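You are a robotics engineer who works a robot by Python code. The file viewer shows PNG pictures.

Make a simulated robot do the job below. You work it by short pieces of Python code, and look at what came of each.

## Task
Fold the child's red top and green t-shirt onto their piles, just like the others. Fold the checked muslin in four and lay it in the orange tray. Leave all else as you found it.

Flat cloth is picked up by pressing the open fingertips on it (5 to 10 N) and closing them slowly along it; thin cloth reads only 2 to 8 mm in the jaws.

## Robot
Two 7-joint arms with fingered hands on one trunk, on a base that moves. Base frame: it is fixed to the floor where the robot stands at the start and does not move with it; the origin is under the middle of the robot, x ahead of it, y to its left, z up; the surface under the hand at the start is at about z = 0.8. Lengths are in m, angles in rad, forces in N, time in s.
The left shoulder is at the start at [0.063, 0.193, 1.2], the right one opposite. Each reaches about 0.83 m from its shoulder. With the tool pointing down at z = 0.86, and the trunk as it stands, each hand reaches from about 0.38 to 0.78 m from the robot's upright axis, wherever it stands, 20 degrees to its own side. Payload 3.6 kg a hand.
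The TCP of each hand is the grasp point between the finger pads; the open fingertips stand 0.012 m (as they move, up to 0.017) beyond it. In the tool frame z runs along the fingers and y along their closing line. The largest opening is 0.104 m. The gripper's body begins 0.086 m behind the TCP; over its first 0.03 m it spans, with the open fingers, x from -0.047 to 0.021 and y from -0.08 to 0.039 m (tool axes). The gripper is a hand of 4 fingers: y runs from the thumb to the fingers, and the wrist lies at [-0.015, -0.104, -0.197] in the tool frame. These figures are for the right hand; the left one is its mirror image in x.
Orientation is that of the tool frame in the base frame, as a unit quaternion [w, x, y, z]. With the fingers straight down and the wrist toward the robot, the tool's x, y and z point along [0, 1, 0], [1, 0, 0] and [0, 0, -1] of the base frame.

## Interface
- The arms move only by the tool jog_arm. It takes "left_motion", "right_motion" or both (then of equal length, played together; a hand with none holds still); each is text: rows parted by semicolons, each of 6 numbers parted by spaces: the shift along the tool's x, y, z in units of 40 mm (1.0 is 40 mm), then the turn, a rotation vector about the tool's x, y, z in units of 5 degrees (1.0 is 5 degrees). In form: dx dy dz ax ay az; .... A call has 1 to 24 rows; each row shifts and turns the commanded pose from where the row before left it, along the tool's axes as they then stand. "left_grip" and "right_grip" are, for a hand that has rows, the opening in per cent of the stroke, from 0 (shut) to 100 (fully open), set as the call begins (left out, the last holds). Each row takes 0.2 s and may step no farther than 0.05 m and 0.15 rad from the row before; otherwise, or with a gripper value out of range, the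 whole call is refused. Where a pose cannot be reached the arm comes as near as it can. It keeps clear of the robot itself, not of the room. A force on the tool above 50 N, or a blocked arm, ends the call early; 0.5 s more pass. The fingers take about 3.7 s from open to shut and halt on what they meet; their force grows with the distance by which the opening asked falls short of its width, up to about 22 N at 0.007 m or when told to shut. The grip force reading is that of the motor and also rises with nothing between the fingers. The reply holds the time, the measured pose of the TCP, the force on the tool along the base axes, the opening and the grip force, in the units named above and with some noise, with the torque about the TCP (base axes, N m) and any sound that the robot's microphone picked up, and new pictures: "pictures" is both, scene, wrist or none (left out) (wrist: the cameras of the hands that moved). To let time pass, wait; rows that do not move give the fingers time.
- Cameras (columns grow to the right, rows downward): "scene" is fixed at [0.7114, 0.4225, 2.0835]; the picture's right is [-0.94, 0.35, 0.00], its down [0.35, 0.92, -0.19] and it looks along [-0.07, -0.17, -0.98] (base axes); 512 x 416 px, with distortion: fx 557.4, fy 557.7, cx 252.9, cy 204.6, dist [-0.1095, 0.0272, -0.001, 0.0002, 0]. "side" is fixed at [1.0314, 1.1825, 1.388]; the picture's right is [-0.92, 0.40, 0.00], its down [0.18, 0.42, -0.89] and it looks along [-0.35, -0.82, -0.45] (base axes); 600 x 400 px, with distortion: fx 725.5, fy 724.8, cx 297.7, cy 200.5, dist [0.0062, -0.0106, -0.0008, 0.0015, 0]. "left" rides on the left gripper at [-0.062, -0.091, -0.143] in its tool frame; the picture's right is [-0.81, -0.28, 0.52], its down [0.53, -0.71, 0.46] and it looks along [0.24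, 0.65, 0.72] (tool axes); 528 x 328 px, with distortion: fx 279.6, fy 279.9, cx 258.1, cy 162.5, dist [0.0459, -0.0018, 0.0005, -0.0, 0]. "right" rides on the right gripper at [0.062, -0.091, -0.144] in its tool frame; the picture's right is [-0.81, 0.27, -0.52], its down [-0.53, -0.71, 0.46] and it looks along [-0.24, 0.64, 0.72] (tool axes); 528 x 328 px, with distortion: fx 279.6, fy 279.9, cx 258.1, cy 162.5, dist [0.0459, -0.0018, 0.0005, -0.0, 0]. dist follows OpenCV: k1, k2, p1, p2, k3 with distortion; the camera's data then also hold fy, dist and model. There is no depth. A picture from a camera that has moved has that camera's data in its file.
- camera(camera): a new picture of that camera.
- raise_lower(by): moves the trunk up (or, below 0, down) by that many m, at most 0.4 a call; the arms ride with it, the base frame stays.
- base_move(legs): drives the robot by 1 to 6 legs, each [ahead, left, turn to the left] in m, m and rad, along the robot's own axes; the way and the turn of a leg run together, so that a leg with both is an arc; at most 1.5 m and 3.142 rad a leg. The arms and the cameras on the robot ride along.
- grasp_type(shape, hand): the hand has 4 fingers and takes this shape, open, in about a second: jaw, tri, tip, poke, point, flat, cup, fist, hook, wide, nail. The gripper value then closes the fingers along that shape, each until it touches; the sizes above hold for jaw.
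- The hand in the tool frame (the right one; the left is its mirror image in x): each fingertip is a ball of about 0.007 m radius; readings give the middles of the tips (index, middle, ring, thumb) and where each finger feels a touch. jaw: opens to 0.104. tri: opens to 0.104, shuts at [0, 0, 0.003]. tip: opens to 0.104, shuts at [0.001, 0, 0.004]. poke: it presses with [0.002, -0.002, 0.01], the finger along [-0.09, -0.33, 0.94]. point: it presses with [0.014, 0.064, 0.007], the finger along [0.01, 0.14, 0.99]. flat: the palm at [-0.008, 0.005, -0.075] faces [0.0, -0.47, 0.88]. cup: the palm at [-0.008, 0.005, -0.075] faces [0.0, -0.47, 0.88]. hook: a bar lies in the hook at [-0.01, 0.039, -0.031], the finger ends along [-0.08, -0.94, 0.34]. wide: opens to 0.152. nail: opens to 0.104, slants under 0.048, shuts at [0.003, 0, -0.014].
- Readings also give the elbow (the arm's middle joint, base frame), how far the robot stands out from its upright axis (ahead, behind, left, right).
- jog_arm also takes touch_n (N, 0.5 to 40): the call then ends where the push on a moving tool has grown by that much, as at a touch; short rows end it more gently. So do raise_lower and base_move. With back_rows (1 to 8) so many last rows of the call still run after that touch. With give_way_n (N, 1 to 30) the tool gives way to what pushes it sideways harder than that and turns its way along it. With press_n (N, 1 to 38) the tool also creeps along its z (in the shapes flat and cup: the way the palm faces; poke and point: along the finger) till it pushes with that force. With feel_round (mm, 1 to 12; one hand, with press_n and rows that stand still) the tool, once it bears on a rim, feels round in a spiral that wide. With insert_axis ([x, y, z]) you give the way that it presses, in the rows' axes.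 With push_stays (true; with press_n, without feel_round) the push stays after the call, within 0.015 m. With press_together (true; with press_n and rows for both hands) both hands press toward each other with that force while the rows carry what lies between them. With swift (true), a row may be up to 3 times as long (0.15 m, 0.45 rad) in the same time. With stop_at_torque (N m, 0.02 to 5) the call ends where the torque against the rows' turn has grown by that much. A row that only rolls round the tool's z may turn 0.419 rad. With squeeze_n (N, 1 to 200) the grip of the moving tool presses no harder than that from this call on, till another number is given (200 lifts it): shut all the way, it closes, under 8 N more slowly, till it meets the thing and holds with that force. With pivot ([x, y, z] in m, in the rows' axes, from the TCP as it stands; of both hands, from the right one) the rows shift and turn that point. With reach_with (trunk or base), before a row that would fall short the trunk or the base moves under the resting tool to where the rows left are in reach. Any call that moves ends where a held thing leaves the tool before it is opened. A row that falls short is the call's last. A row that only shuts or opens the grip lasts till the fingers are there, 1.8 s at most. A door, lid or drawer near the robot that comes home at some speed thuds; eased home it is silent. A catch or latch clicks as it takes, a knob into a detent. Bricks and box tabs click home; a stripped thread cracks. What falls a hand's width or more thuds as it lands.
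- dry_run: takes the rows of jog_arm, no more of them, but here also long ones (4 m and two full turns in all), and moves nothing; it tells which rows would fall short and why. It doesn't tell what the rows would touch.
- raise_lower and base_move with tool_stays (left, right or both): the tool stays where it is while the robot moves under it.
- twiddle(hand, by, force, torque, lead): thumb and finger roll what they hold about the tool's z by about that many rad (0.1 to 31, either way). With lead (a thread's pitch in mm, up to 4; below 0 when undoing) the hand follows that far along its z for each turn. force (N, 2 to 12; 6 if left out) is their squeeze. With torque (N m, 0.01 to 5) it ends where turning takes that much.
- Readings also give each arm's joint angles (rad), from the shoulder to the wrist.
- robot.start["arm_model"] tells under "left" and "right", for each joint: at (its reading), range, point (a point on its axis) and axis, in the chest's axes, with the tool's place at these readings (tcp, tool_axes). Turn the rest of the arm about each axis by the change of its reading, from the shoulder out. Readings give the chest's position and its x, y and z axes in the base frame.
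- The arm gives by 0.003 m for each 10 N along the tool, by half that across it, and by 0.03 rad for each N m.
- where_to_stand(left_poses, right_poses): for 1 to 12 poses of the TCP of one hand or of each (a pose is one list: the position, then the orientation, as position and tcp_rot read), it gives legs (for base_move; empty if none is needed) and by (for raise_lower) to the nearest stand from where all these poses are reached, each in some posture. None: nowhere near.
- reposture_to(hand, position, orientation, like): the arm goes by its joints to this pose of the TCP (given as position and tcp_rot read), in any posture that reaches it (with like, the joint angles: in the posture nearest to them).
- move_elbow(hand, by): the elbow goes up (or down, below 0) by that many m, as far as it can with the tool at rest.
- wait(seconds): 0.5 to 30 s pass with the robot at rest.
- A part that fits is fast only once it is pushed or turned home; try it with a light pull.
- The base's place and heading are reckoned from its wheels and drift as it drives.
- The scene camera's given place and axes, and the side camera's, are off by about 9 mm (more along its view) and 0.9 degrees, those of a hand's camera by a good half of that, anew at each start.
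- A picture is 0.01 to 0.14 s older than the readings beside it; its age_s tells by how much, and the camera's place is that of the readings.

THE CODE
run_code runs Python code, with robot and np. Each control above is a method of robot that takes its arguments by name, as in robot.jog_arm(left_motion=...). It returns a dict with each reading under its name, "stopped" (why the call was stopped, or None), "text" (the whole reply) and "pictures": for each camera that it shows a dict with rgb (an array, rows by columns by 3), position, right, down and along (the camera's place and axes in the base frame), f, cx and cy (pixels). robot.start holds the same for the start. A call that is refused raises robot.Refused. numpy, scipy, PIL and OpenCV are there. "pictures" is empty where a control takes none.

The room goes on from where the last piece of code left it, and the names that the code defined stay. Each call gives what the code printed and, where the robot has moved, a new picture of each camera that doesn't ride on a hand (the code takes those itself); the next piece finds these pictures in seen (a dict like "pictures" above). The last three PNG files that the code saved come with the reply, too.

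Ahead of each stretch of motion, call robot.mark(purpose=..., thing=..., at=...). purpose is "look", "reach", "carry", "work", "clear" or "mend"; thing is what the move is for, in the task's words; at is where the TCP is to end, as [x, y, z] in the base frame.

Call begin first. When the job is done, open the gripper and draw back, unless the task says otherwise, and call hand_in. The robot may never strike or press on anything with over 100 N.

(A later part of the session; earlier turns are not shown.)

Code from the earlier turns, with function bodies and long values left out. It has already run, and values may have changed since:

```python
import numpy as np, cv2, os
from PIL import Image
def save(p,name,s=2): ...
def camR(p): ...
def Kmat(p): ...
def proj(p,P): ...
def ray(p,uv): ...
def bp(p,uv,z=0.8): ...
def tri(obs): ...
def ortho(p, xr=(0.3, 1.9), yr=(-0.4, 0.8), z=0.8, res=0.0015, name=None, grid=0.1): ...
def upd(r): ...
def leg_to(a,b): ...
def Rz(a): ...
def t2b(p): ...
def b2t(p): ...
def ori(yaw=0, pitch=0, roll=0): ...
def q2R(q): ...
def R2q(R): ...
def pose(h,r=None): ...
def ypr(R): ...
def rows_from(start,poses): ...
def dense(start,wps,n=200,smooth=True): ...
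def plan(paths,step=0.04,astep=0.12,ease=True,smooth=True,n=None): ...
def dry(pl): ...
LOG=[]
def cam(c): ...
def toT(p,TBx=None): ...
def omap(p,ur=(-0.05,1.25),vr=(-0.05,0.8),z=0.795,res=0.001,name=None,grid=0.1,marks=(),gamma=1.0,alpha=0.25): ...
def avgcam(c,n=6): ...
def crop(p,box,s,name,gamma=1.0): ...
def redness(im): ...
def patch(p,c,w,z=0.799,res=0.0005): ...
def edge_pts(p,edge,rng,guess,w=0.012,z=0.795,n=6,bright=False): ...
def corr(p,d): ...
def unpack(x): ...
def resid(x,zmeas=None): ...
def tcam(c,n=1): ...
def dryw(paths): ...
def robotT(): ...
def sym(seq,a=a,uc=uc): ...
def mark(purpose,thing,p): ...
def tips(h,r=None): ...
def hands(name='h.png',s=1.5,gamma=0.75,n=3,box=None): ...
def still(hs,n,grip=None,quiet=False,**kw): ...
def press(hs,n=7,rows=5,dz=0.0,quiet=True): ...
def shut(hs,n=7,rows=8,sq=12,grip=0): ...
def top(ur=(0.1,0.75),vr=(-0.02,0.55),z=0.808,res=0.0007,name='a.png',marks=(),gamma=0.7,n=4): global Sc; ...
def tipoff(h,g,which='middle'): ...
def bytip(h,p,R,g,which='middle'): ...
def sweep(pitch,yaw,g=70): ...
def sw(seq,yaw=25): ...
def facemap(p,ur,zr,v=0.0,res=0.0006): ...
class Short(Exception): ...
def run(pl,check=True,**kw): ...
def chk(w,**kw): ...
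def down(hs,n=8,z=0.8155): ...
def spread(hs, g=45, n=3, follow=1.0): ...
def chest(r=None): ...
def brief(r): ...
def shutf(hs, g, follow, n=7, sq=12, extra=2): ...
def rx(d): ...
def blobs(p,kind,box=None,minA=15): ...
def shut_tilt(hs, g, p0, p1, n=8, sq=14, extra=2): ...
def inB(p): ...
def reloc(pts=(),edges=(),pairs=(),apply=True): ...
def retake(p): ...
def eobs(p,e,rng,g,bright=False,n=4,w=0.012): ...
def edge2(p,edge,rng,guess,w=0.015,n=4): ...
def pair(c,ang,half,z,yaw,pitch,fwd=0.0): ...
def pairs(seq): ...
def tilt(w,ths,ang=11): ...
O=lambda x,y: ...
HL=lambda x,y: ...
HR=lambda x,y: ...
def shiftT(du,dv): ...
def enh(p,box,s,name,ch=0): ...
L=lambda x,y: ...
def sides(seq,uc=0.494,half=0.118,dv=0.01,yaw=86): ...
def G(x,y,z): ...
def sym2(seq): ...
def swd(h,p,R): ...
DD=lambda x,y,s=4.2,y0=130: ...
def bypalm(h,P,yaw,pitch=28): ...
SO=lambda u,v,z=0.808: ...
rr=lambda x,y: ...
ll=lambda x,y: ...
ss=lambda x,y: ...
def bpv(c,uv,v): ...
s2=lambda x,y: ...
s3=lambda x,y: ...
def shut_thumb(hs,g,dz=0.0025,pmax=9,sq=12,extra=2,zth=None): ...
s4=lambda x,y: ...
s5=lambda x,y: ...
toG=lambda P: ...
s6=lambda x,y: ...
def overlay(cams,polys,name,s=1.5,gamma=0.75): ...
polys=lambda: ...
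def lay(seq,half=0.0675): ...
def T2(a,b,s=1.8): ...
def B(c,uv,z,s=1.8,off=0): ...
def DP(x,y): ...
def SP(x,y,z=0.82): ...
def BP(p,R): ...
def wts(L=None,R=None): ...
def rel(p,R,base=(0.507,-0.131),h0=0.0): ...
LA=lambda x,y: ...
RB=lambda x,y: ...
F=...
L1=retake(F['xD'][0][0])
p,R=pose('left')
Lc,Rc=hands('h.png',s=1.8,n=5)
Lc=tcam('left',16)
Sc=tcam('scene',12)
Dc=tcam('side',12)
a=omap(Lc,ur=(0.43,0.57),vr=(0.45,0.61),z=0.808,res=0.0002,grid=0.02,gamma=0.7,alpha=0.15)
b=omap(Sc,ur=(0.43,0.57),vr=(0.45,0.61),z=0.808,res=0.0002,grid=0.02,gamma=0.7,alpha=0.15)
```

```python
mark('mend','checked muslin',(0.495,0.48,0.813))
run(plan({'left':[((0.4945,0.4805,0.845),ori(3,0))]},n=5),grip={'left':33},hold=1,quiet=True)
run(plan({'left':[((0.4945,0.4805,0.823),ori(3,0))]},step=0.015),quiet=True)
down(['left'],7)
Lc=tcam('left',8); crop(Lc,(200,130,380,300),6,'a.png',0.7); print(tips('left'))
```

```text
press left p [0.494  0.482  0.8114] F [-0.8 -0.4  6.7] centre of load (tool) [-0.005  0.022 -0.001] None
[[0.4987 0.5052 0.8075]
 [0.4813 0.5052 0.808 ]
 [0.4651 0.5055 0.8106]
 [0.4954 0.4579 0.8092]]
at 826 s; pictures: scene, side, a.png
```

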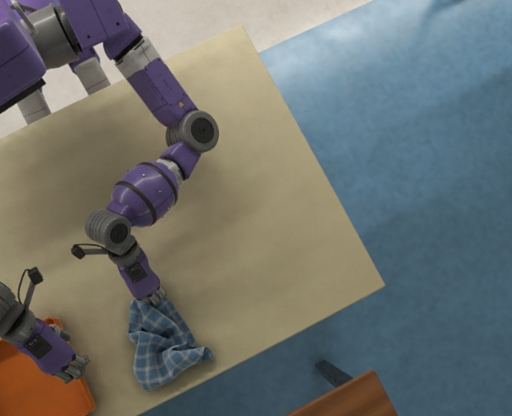

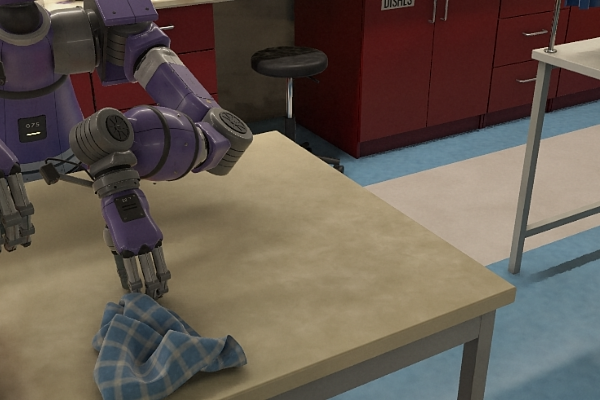

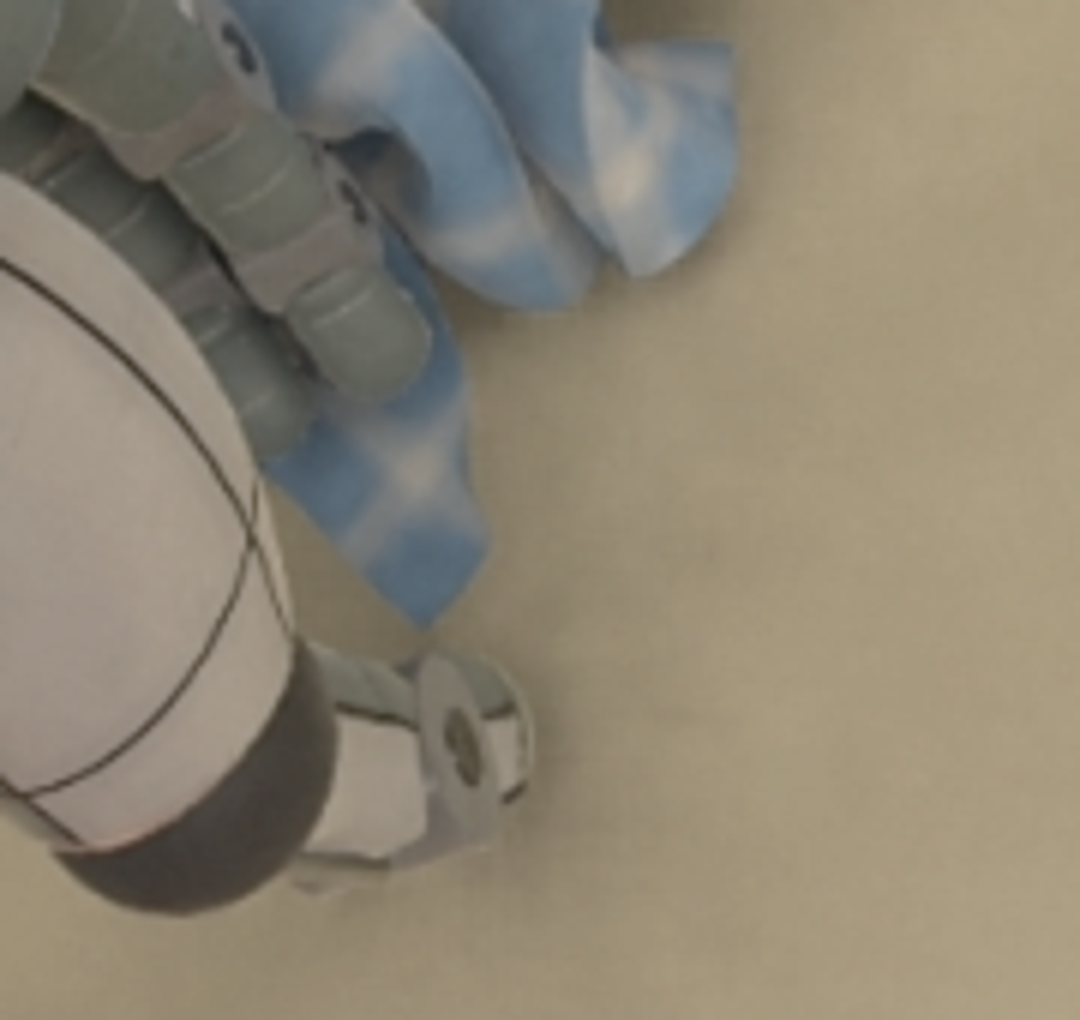

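```python
shutf(['left'],33,0.6,n=7,sq=12)
p,R=pose('left')
mark('work','checked muslin',(0.27,0.41,0.855))
run(plan({'left':[(p+[-0.015,-0.008,0.03],R)]},step=0.015))
Lc,Rc=hands('h.png',s=1.8,n=5)
```

```text
shut left p [0.4947 0.4909 0.812 ] open 0.0 grip 12.2 F [1.4, -2.0, 9.3] tips [[-0.0063, 0.0023, 0.004], [0.0109, -0.0009, 0.0043], [0.0287, -0.0004, 0.0001], [0.0018, -0.0071, 0.0046]] None 
t=829.5 stopped=None
  left: p=[0.479  0.4834 0.8377] ypr=[ 3.2  0.2 -0.1] F=[ 0.1 -0.   0. ] open=0.0 grip=3.2
  right: p=[0.6492 0.554  0.9859] ypr=[13.7  6.4  0. ] F=[ 0.2  0.6 -0.2] open=0.0402 grip=0.1 
  left joints allow a turn about the tool's z of: [2.269, -1.92] | stops so far: 1
  elbows [0.239 0.247 0.918] [0.854 0.238 1.033] trunk [-0.277, 0.259]
at 830 s; pictures: scene, side, h.png
```

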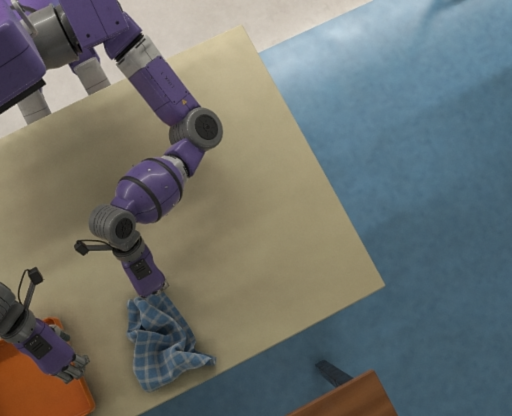

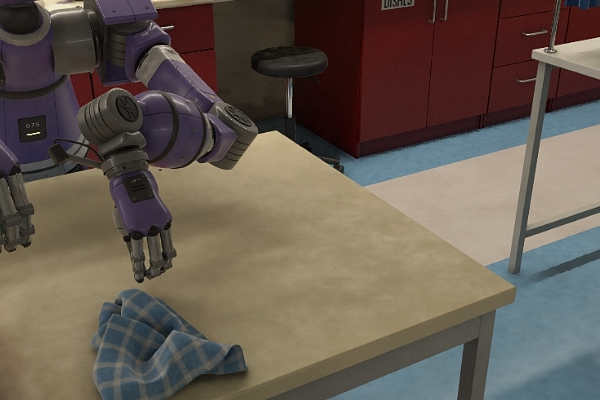

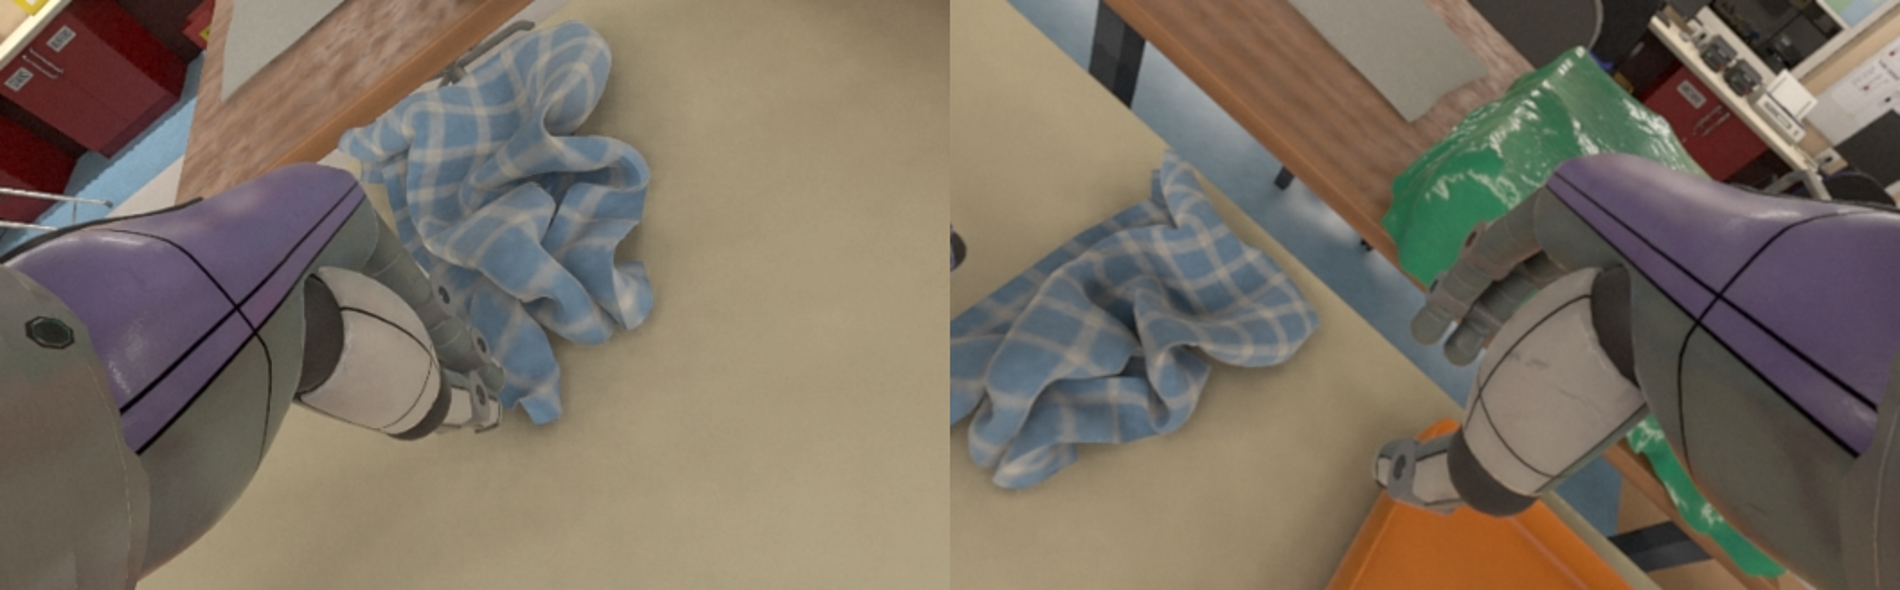

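```python
Lc=tcam('left',16); Sc=tcam('scene',12); Dc=tcam('side',12); Rc=tcam('right',12)
crop(Lc,(230,110,380,260),7,'a.png',0.7)
a=omap(Lc,ur=(0.43,0.57),vr=(0.45,0.61),z=0.808,res=0.0002,grid=0.02,gamma=0.7,alpha=0.15)
b=omap(Sc,ur=(0.39,0.63),vr=(0.46,0.735),z=0.815,res=0.275/800,grid=0.02,gamma=0.7,alpha=0.15)
Image.fromarray(np.concatenate([a[:799],b[:799]],1)).save('c.png')
crop(Dc,(80,270,260,400),7,'b.png',0.65)
print(LOG[-2])
```

```text
time: 828.1
left_position: [0.8213, 0.3082, 0.812]
left_tcp_rot: [0.002, -0.156, 0.988, 0.002]
left_contact_force: [1.4, -2.0, 9.3]
left_mean force: [0.23, 0.02, 7.95]
left_ft_torque: [-0.15, -0.09, -0.02]
left_opening: 0.0
left_grip_force: 12.2
left_shape: jaw
left_fingertips: [[-0.0063, 0.0023, 0.004], [0.0109, -0.0009, 0.0043], [0.0287, -0.0004, 0.0001], [0.0018, -0.0071, 0.0046]]
left_touch: [-, -, -, [-0.0016, -0.0066, 0.0097]]
left_joint angles: [1.662, 0.307, -0.993, 1.662, 0.473, -1.663, 1.031]
left_elbow: [0.648, 0.009, 0.91]
right_position: [0.9548, 0.4078, 0.9863]
right_tcp_rot: [-0.015, -0.245, 0.968, 0.055]
right_contact_force: [0.2, 0.7, 0.1]
right_mean force: [0.3, 0.69, 0.05]
right_ft_torque: [-0.08, 0.02, 0.09]
right_opening: 0.0402
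right_grip_force: 0.1
right_shape: jaw
right_fingertips: [[0.0061, 0.0273, 0.0043], [-0.011, 0.0269, 0.0037], [-0.028, 0.0284, 0.0], [0.0002, -0.028, 0.0026]]
right_joint angles: [2.068, 0.565, -0.97, 1.461, 1.014, -1.421, 0.483]
right_elbow: [1.233, 0.155, 1.032]
left joints allow a turn about the tool's z of: [2.094, -1.745]
trunk travel left (down, up): [-0.277, 0.259]
robot x, y, heading: [0.9906, -0.284, 1.804]
stands out: [0.74, 0.29, 0.33, 0.42]
chest position: [0.9721, -0.21, 1.0608]
chest axes: [[-0.1907, 0.7932, -0.5783], [-0.9723, -0.2337, 0.0001], [-0.1351, 0.5623, 0.8159]]
stops so far: 1
at 831 s; pictures: a.png, c.png, b.png
```

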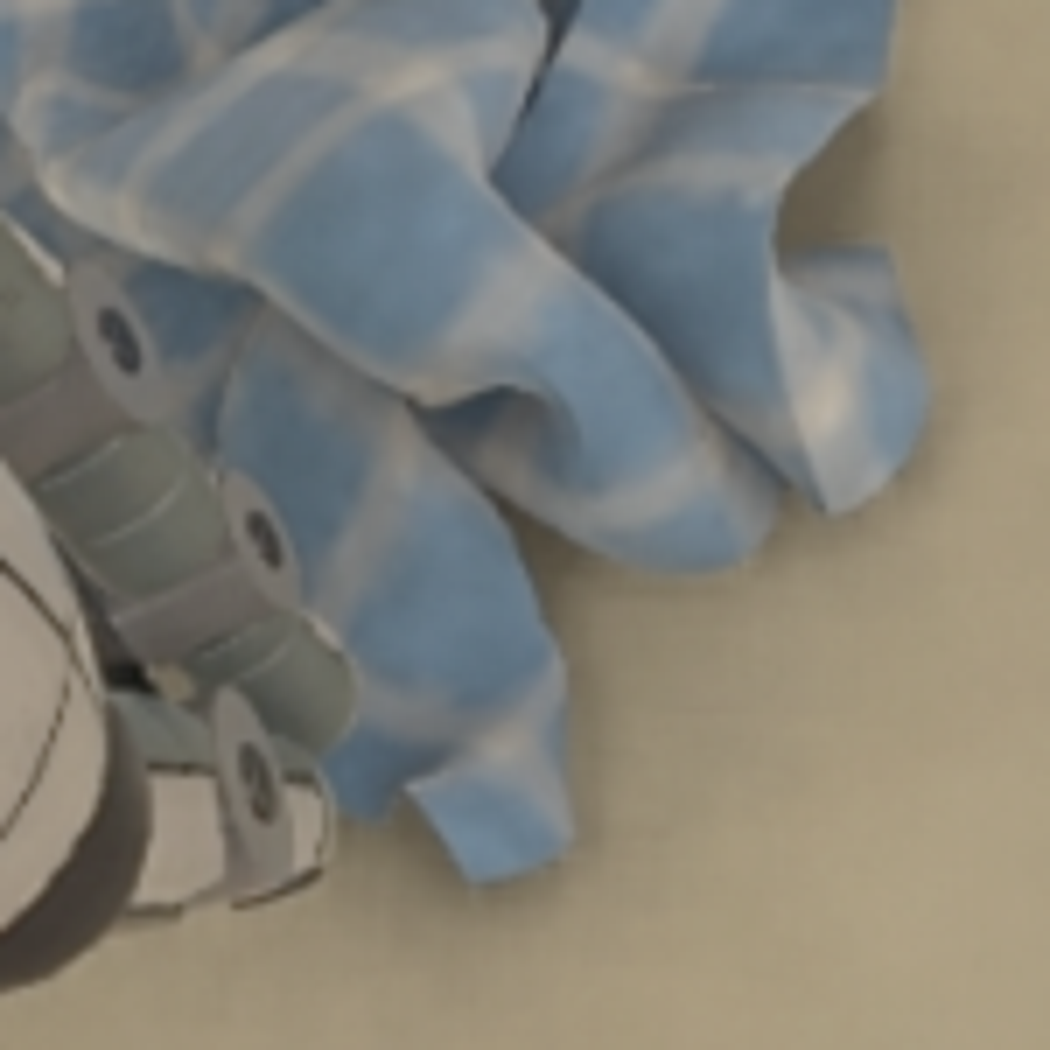

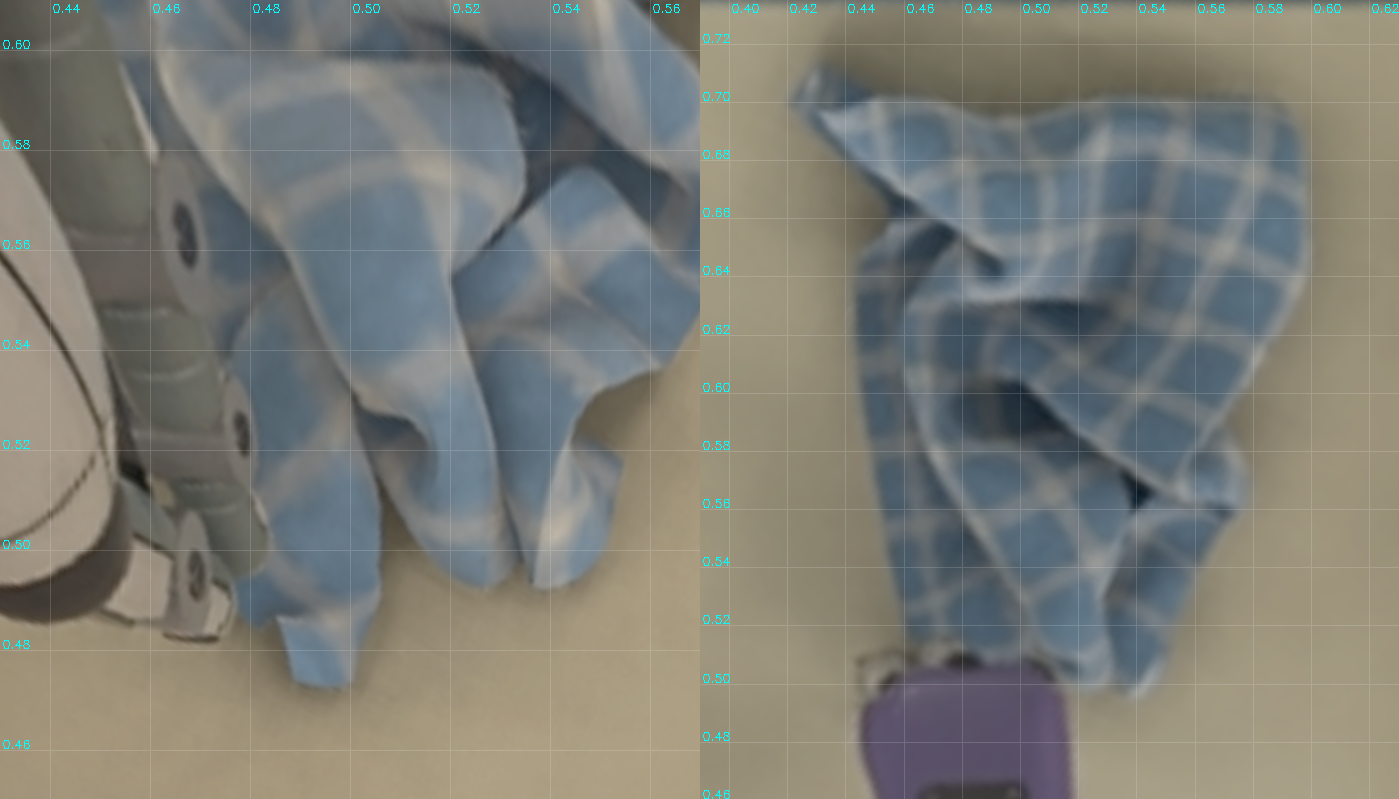

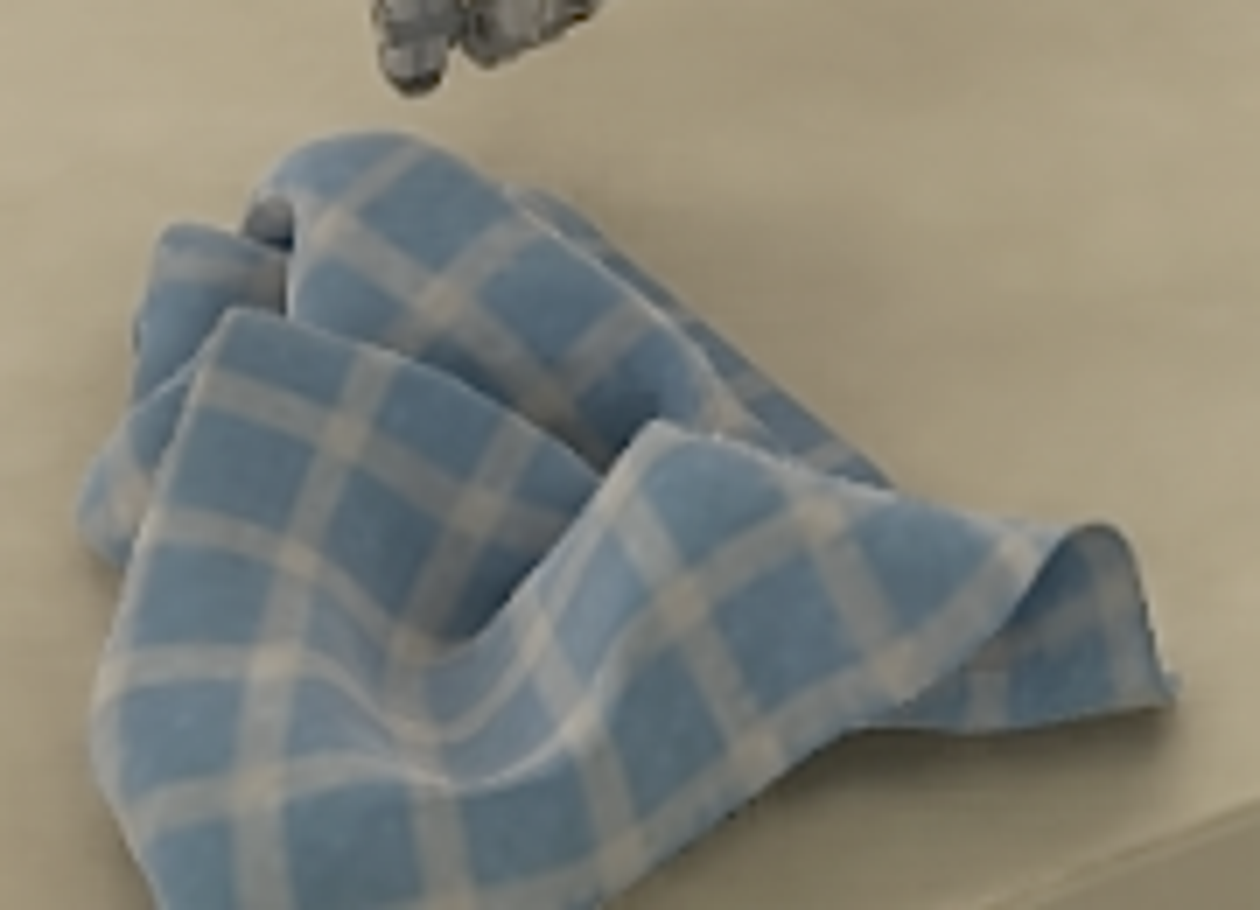

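```python
mark('mend','checked muslin',(0.487,0.494,0.813))
run(plan({'left':[((0.486,0.494,0.85),ori(7,1))]},n=6),grip={'left':48},hold=2,quiet=True)
run(plan({'left':[((0.486,0.494,0.823),ori(7,1))]},step=0.015),quiet=True)
down(['left'],7)
Lc=tcam('left',6); crop(Lc,(200,130,380,300),5,'a.png',0.7); print(tips('left'))
```

```text
press left p [0.4864 0.4942 0.8115] F [-0.3 -0.7  7.5] centre of load (tool) [-0.003 -0.017  0.001] None
[[0.4887 0.5269 0.8086]
 [0.4716 0.5242 0.8074]
 [0.4548 0.5223 0.8121]
 [0.4906 0.4614 0.8076]]
at 835 s; pictures: scene, side, a.png
```

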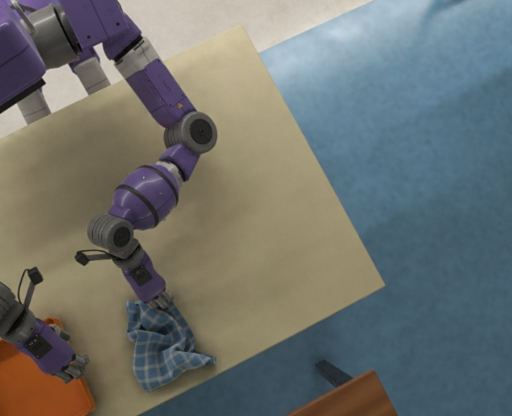

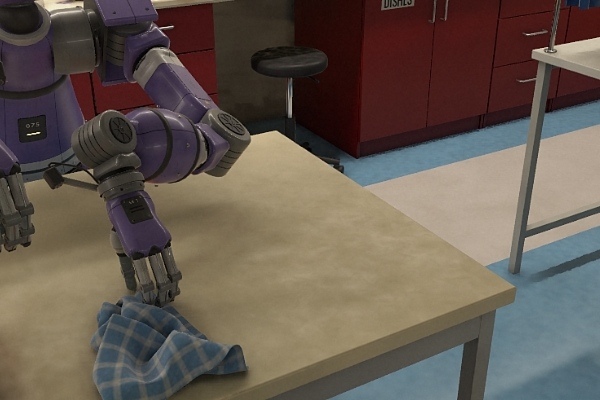

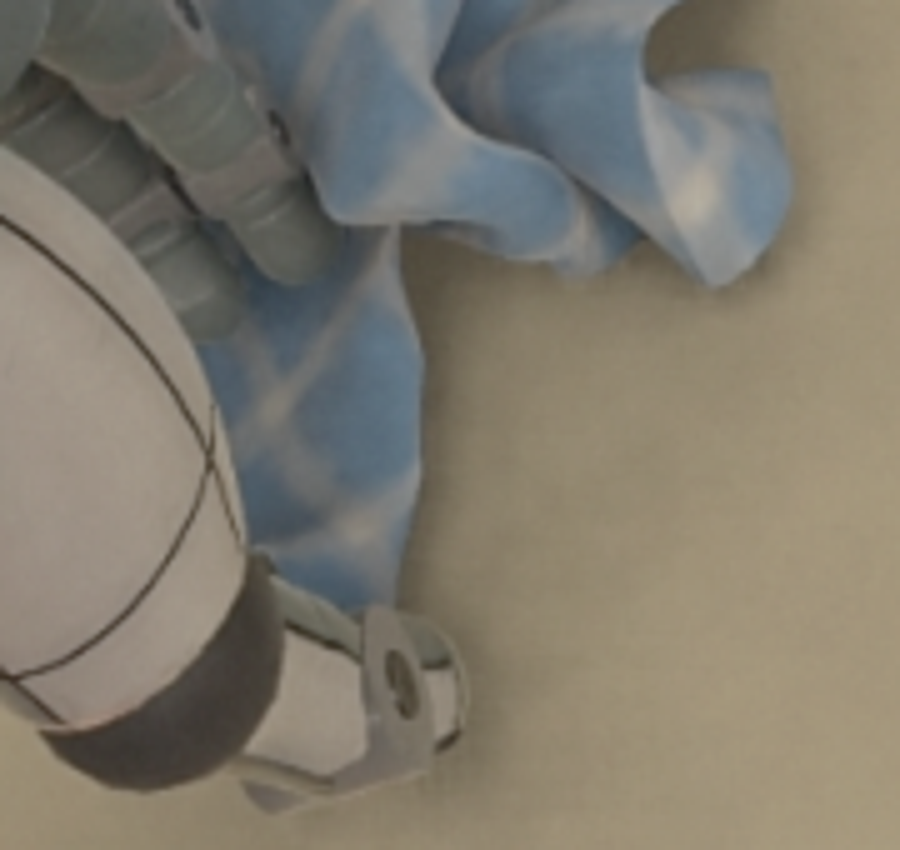

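```python
shutf(['left'],48,0.2,n=7,sq=12)
Lc=tcam('left',4); crop(Lc,(200,130,380,300),5,'a.png',0.7)
p,R=pose('left')
mark('work','checked muslin',(0.27,0.41,0.855))
run(plan({'left':[(p+[-0.015,-0.005,0.03],R)]},step=0.015))
Lc,Rc=hands('h.png',s=1.8,n=5)
```

```text
shut left p [0.4859 0.4992 0.8121] open 0.0 grip 12.2 F [0.5, -1.0, 5.7] tips [[-0.0077, 0.0023, 0.0037], [0.0117, 0.0018, 0.0043], [0.0277, -0.0007, 0.0001], [-0.0014, -0.0111, 0.0041]] None 
t=841.0 stopped=None
  left: p=[0.4712 0.4948 0.8392] ypr=[ 7.4  1.  -0.4] F=[ 0.2  0.3 -0.1] open=0.0 grip=11.7
  right: p=[0.6491 0.5539 0.9859] ypr=[13.7  6.4  0. ] F=[0.4 0.2 0. ] open=0.0402 grip=0.0 
  left joints allow a turn about the tool's z of: [2.269, -1.745] | stops so far: 1
  elbows [0.243 0.247 0.917] [0.854 0.238 1.033] trunk [-0.277, 0.259]
at 841 s; pictures: scene, side, a.png, h.png
```

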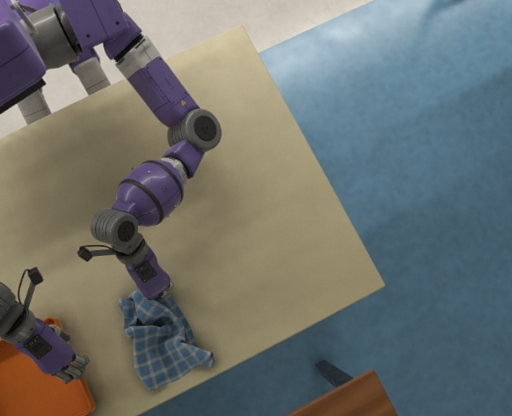

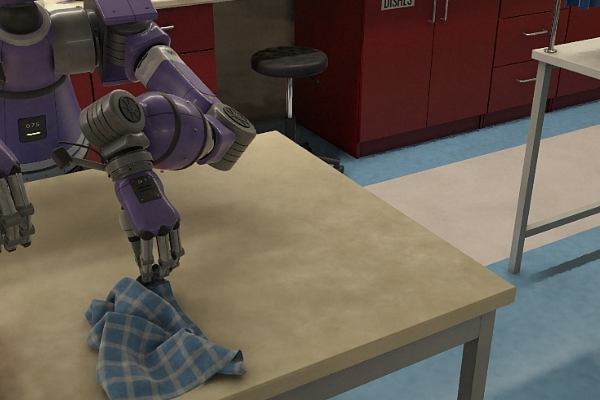

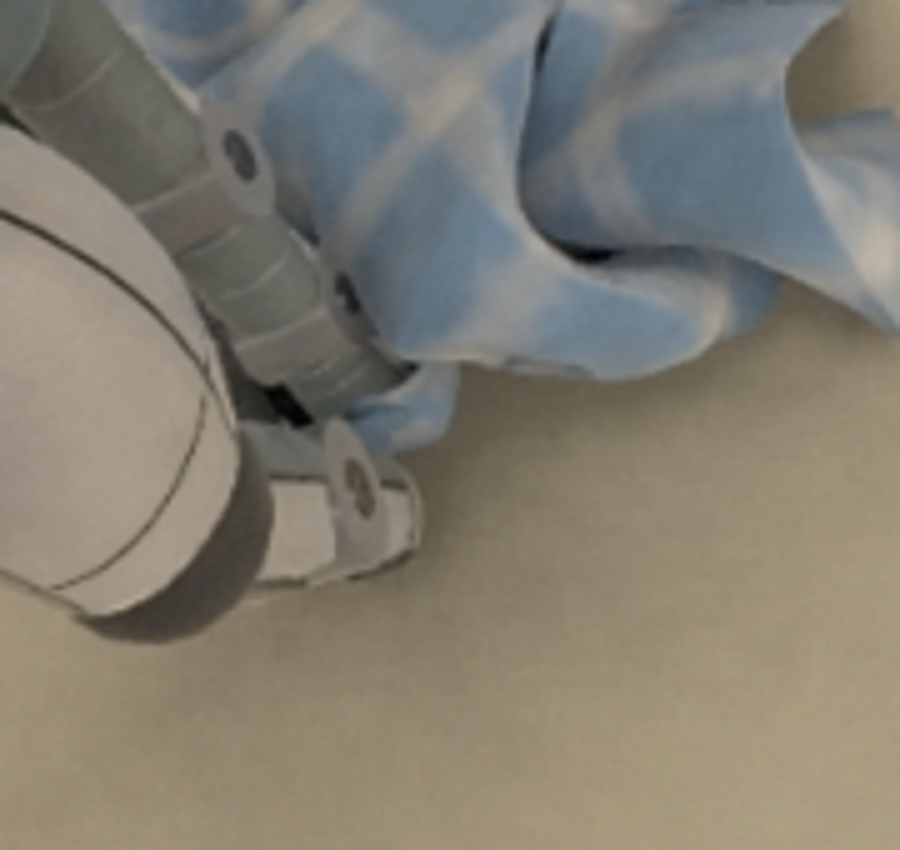

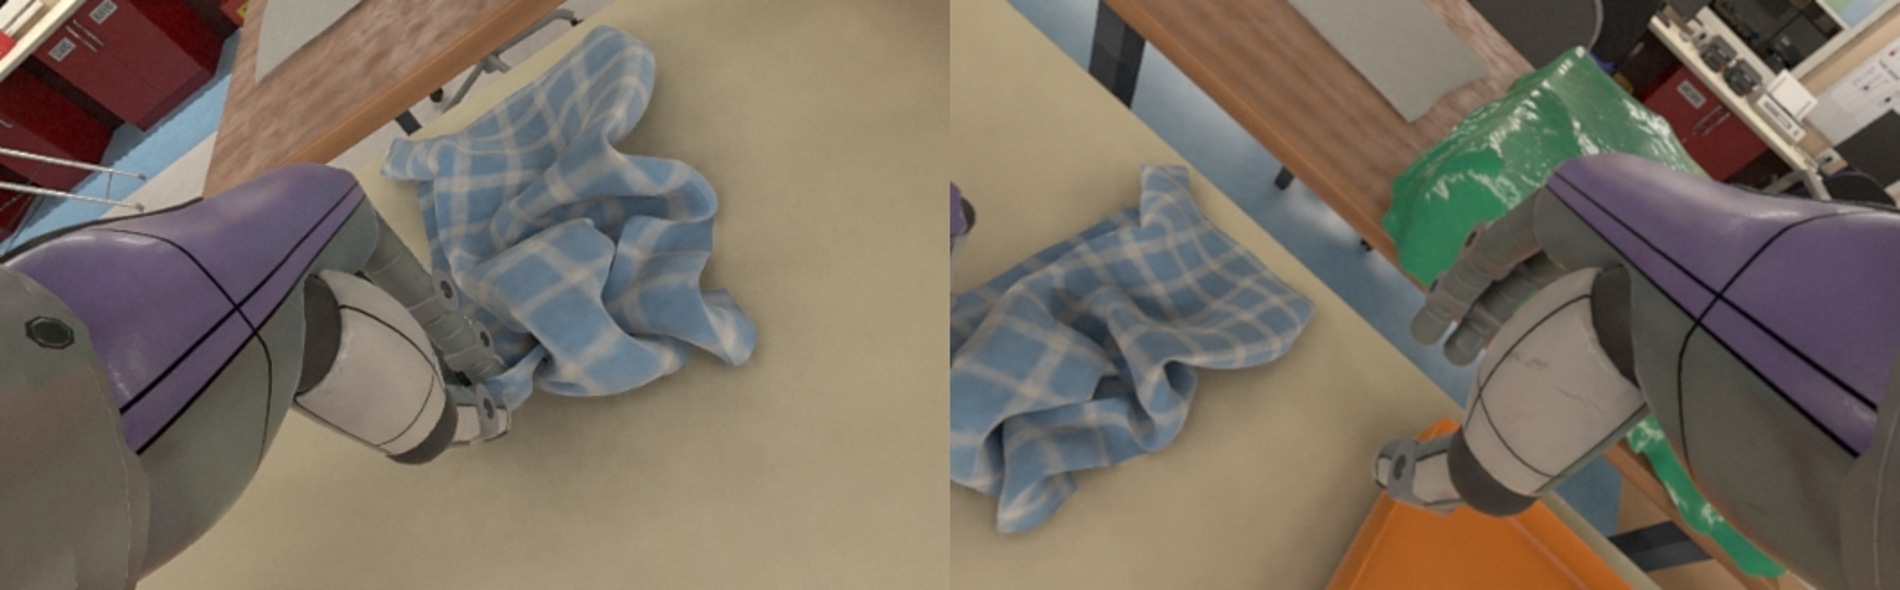

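```python
w={'left':[((0.40,0.485,0.86),ori(-10,2)),((0.295,0.44,0.86),ori(-32,4))]}
print(chk(w)); run(plan(w,step=0.025))
Lc,Rc=hands('h.png',s=1.8,n=5)
top(ur=(0.2,0.7),vr=(0.33,0.74),res=0.0005)
```

```text
every row is in reach
t=843.3 stopped=None
  left: p=[0.2941 0.4402 0.8603] ypr=[-32.2   3.8   0.3] F=[ 0.   0.1 -0.1] open=0.0 grip=12.2
  right: p=[0.6492 0.554  0.9857] ypr=[13.7  6.4  0. ] F=[ 0.5  0.4 -0.1] open=0.0402 grip=0.0 
  left joints allow a turn about the tool's z of: [2.967, -2.793] | stops so far: 1
  elbows [0.066 0.128 0.943] [0.854 0.238 1.032] trunk [-0.277, 0.259]
at 843 s; pictures: scene, side, h.png, a.png
```

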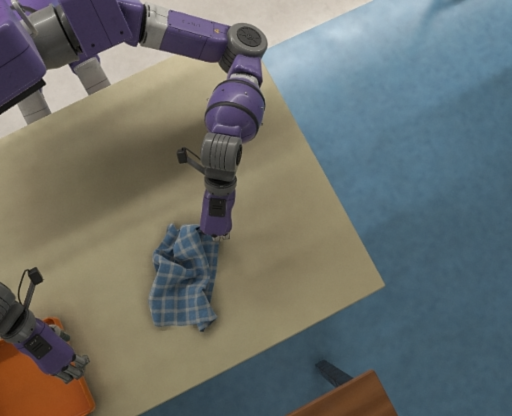

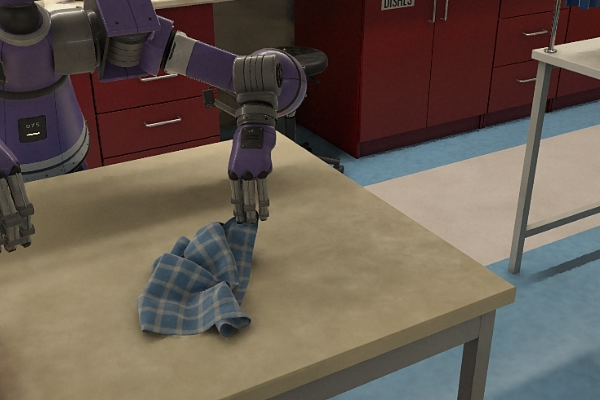

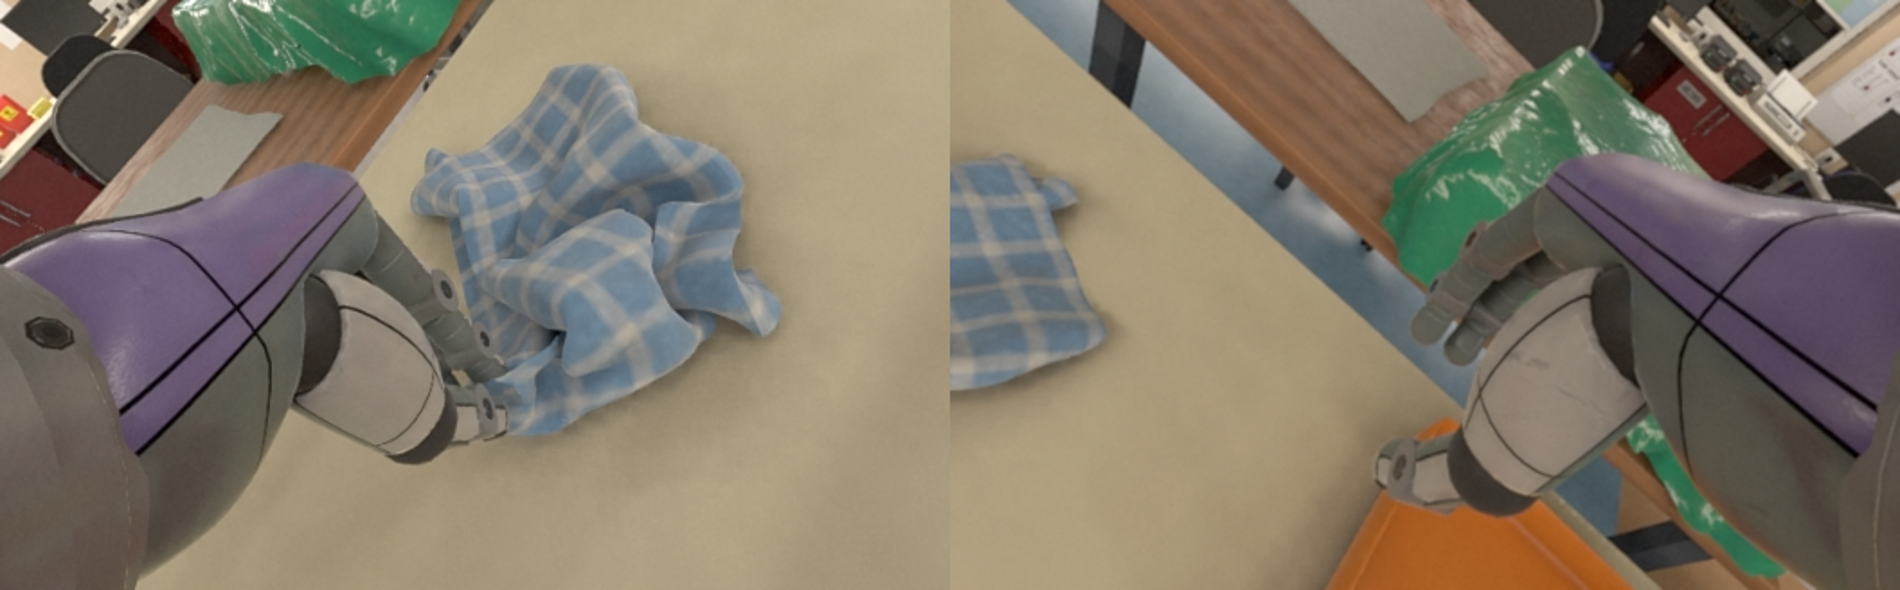

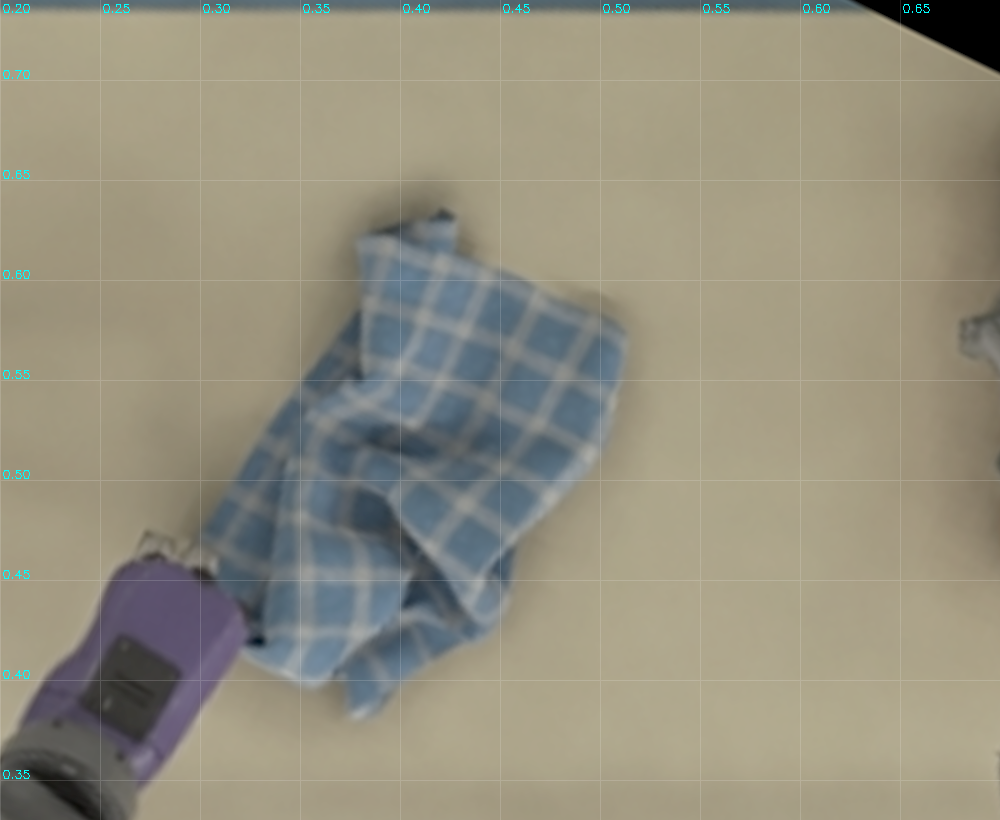

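```python
Lc=tcam('left',16); Sc=tcam('scene',12); Dc=tcam('side',12)
crop(Lc,(260,90,450,260),7,'a.png',0.7)
a=omap(Lc,ur=(0.30,0.48),vr=(0.35,0.51),z=0.808,res=0.00025,grid=0.02,gamma=0.7,alpha=0.15)
b=omap(Sc,ur=(0.30,0.48),vr=(0.35,0.51),z=0.808,res=0.00025,grid=0.02,gamma=0.7,alpha=0.15)
Image.fromarray(np.concatenate([a,b],1)).save('c.png')
crop(Dc,(125,200,275,350),7,'b.png',0.65); print(Lc['position'])
```

```text
[0.2911 0.3204 1.0044]
at 843 s; pictures: a.png, c.png, b.png
```

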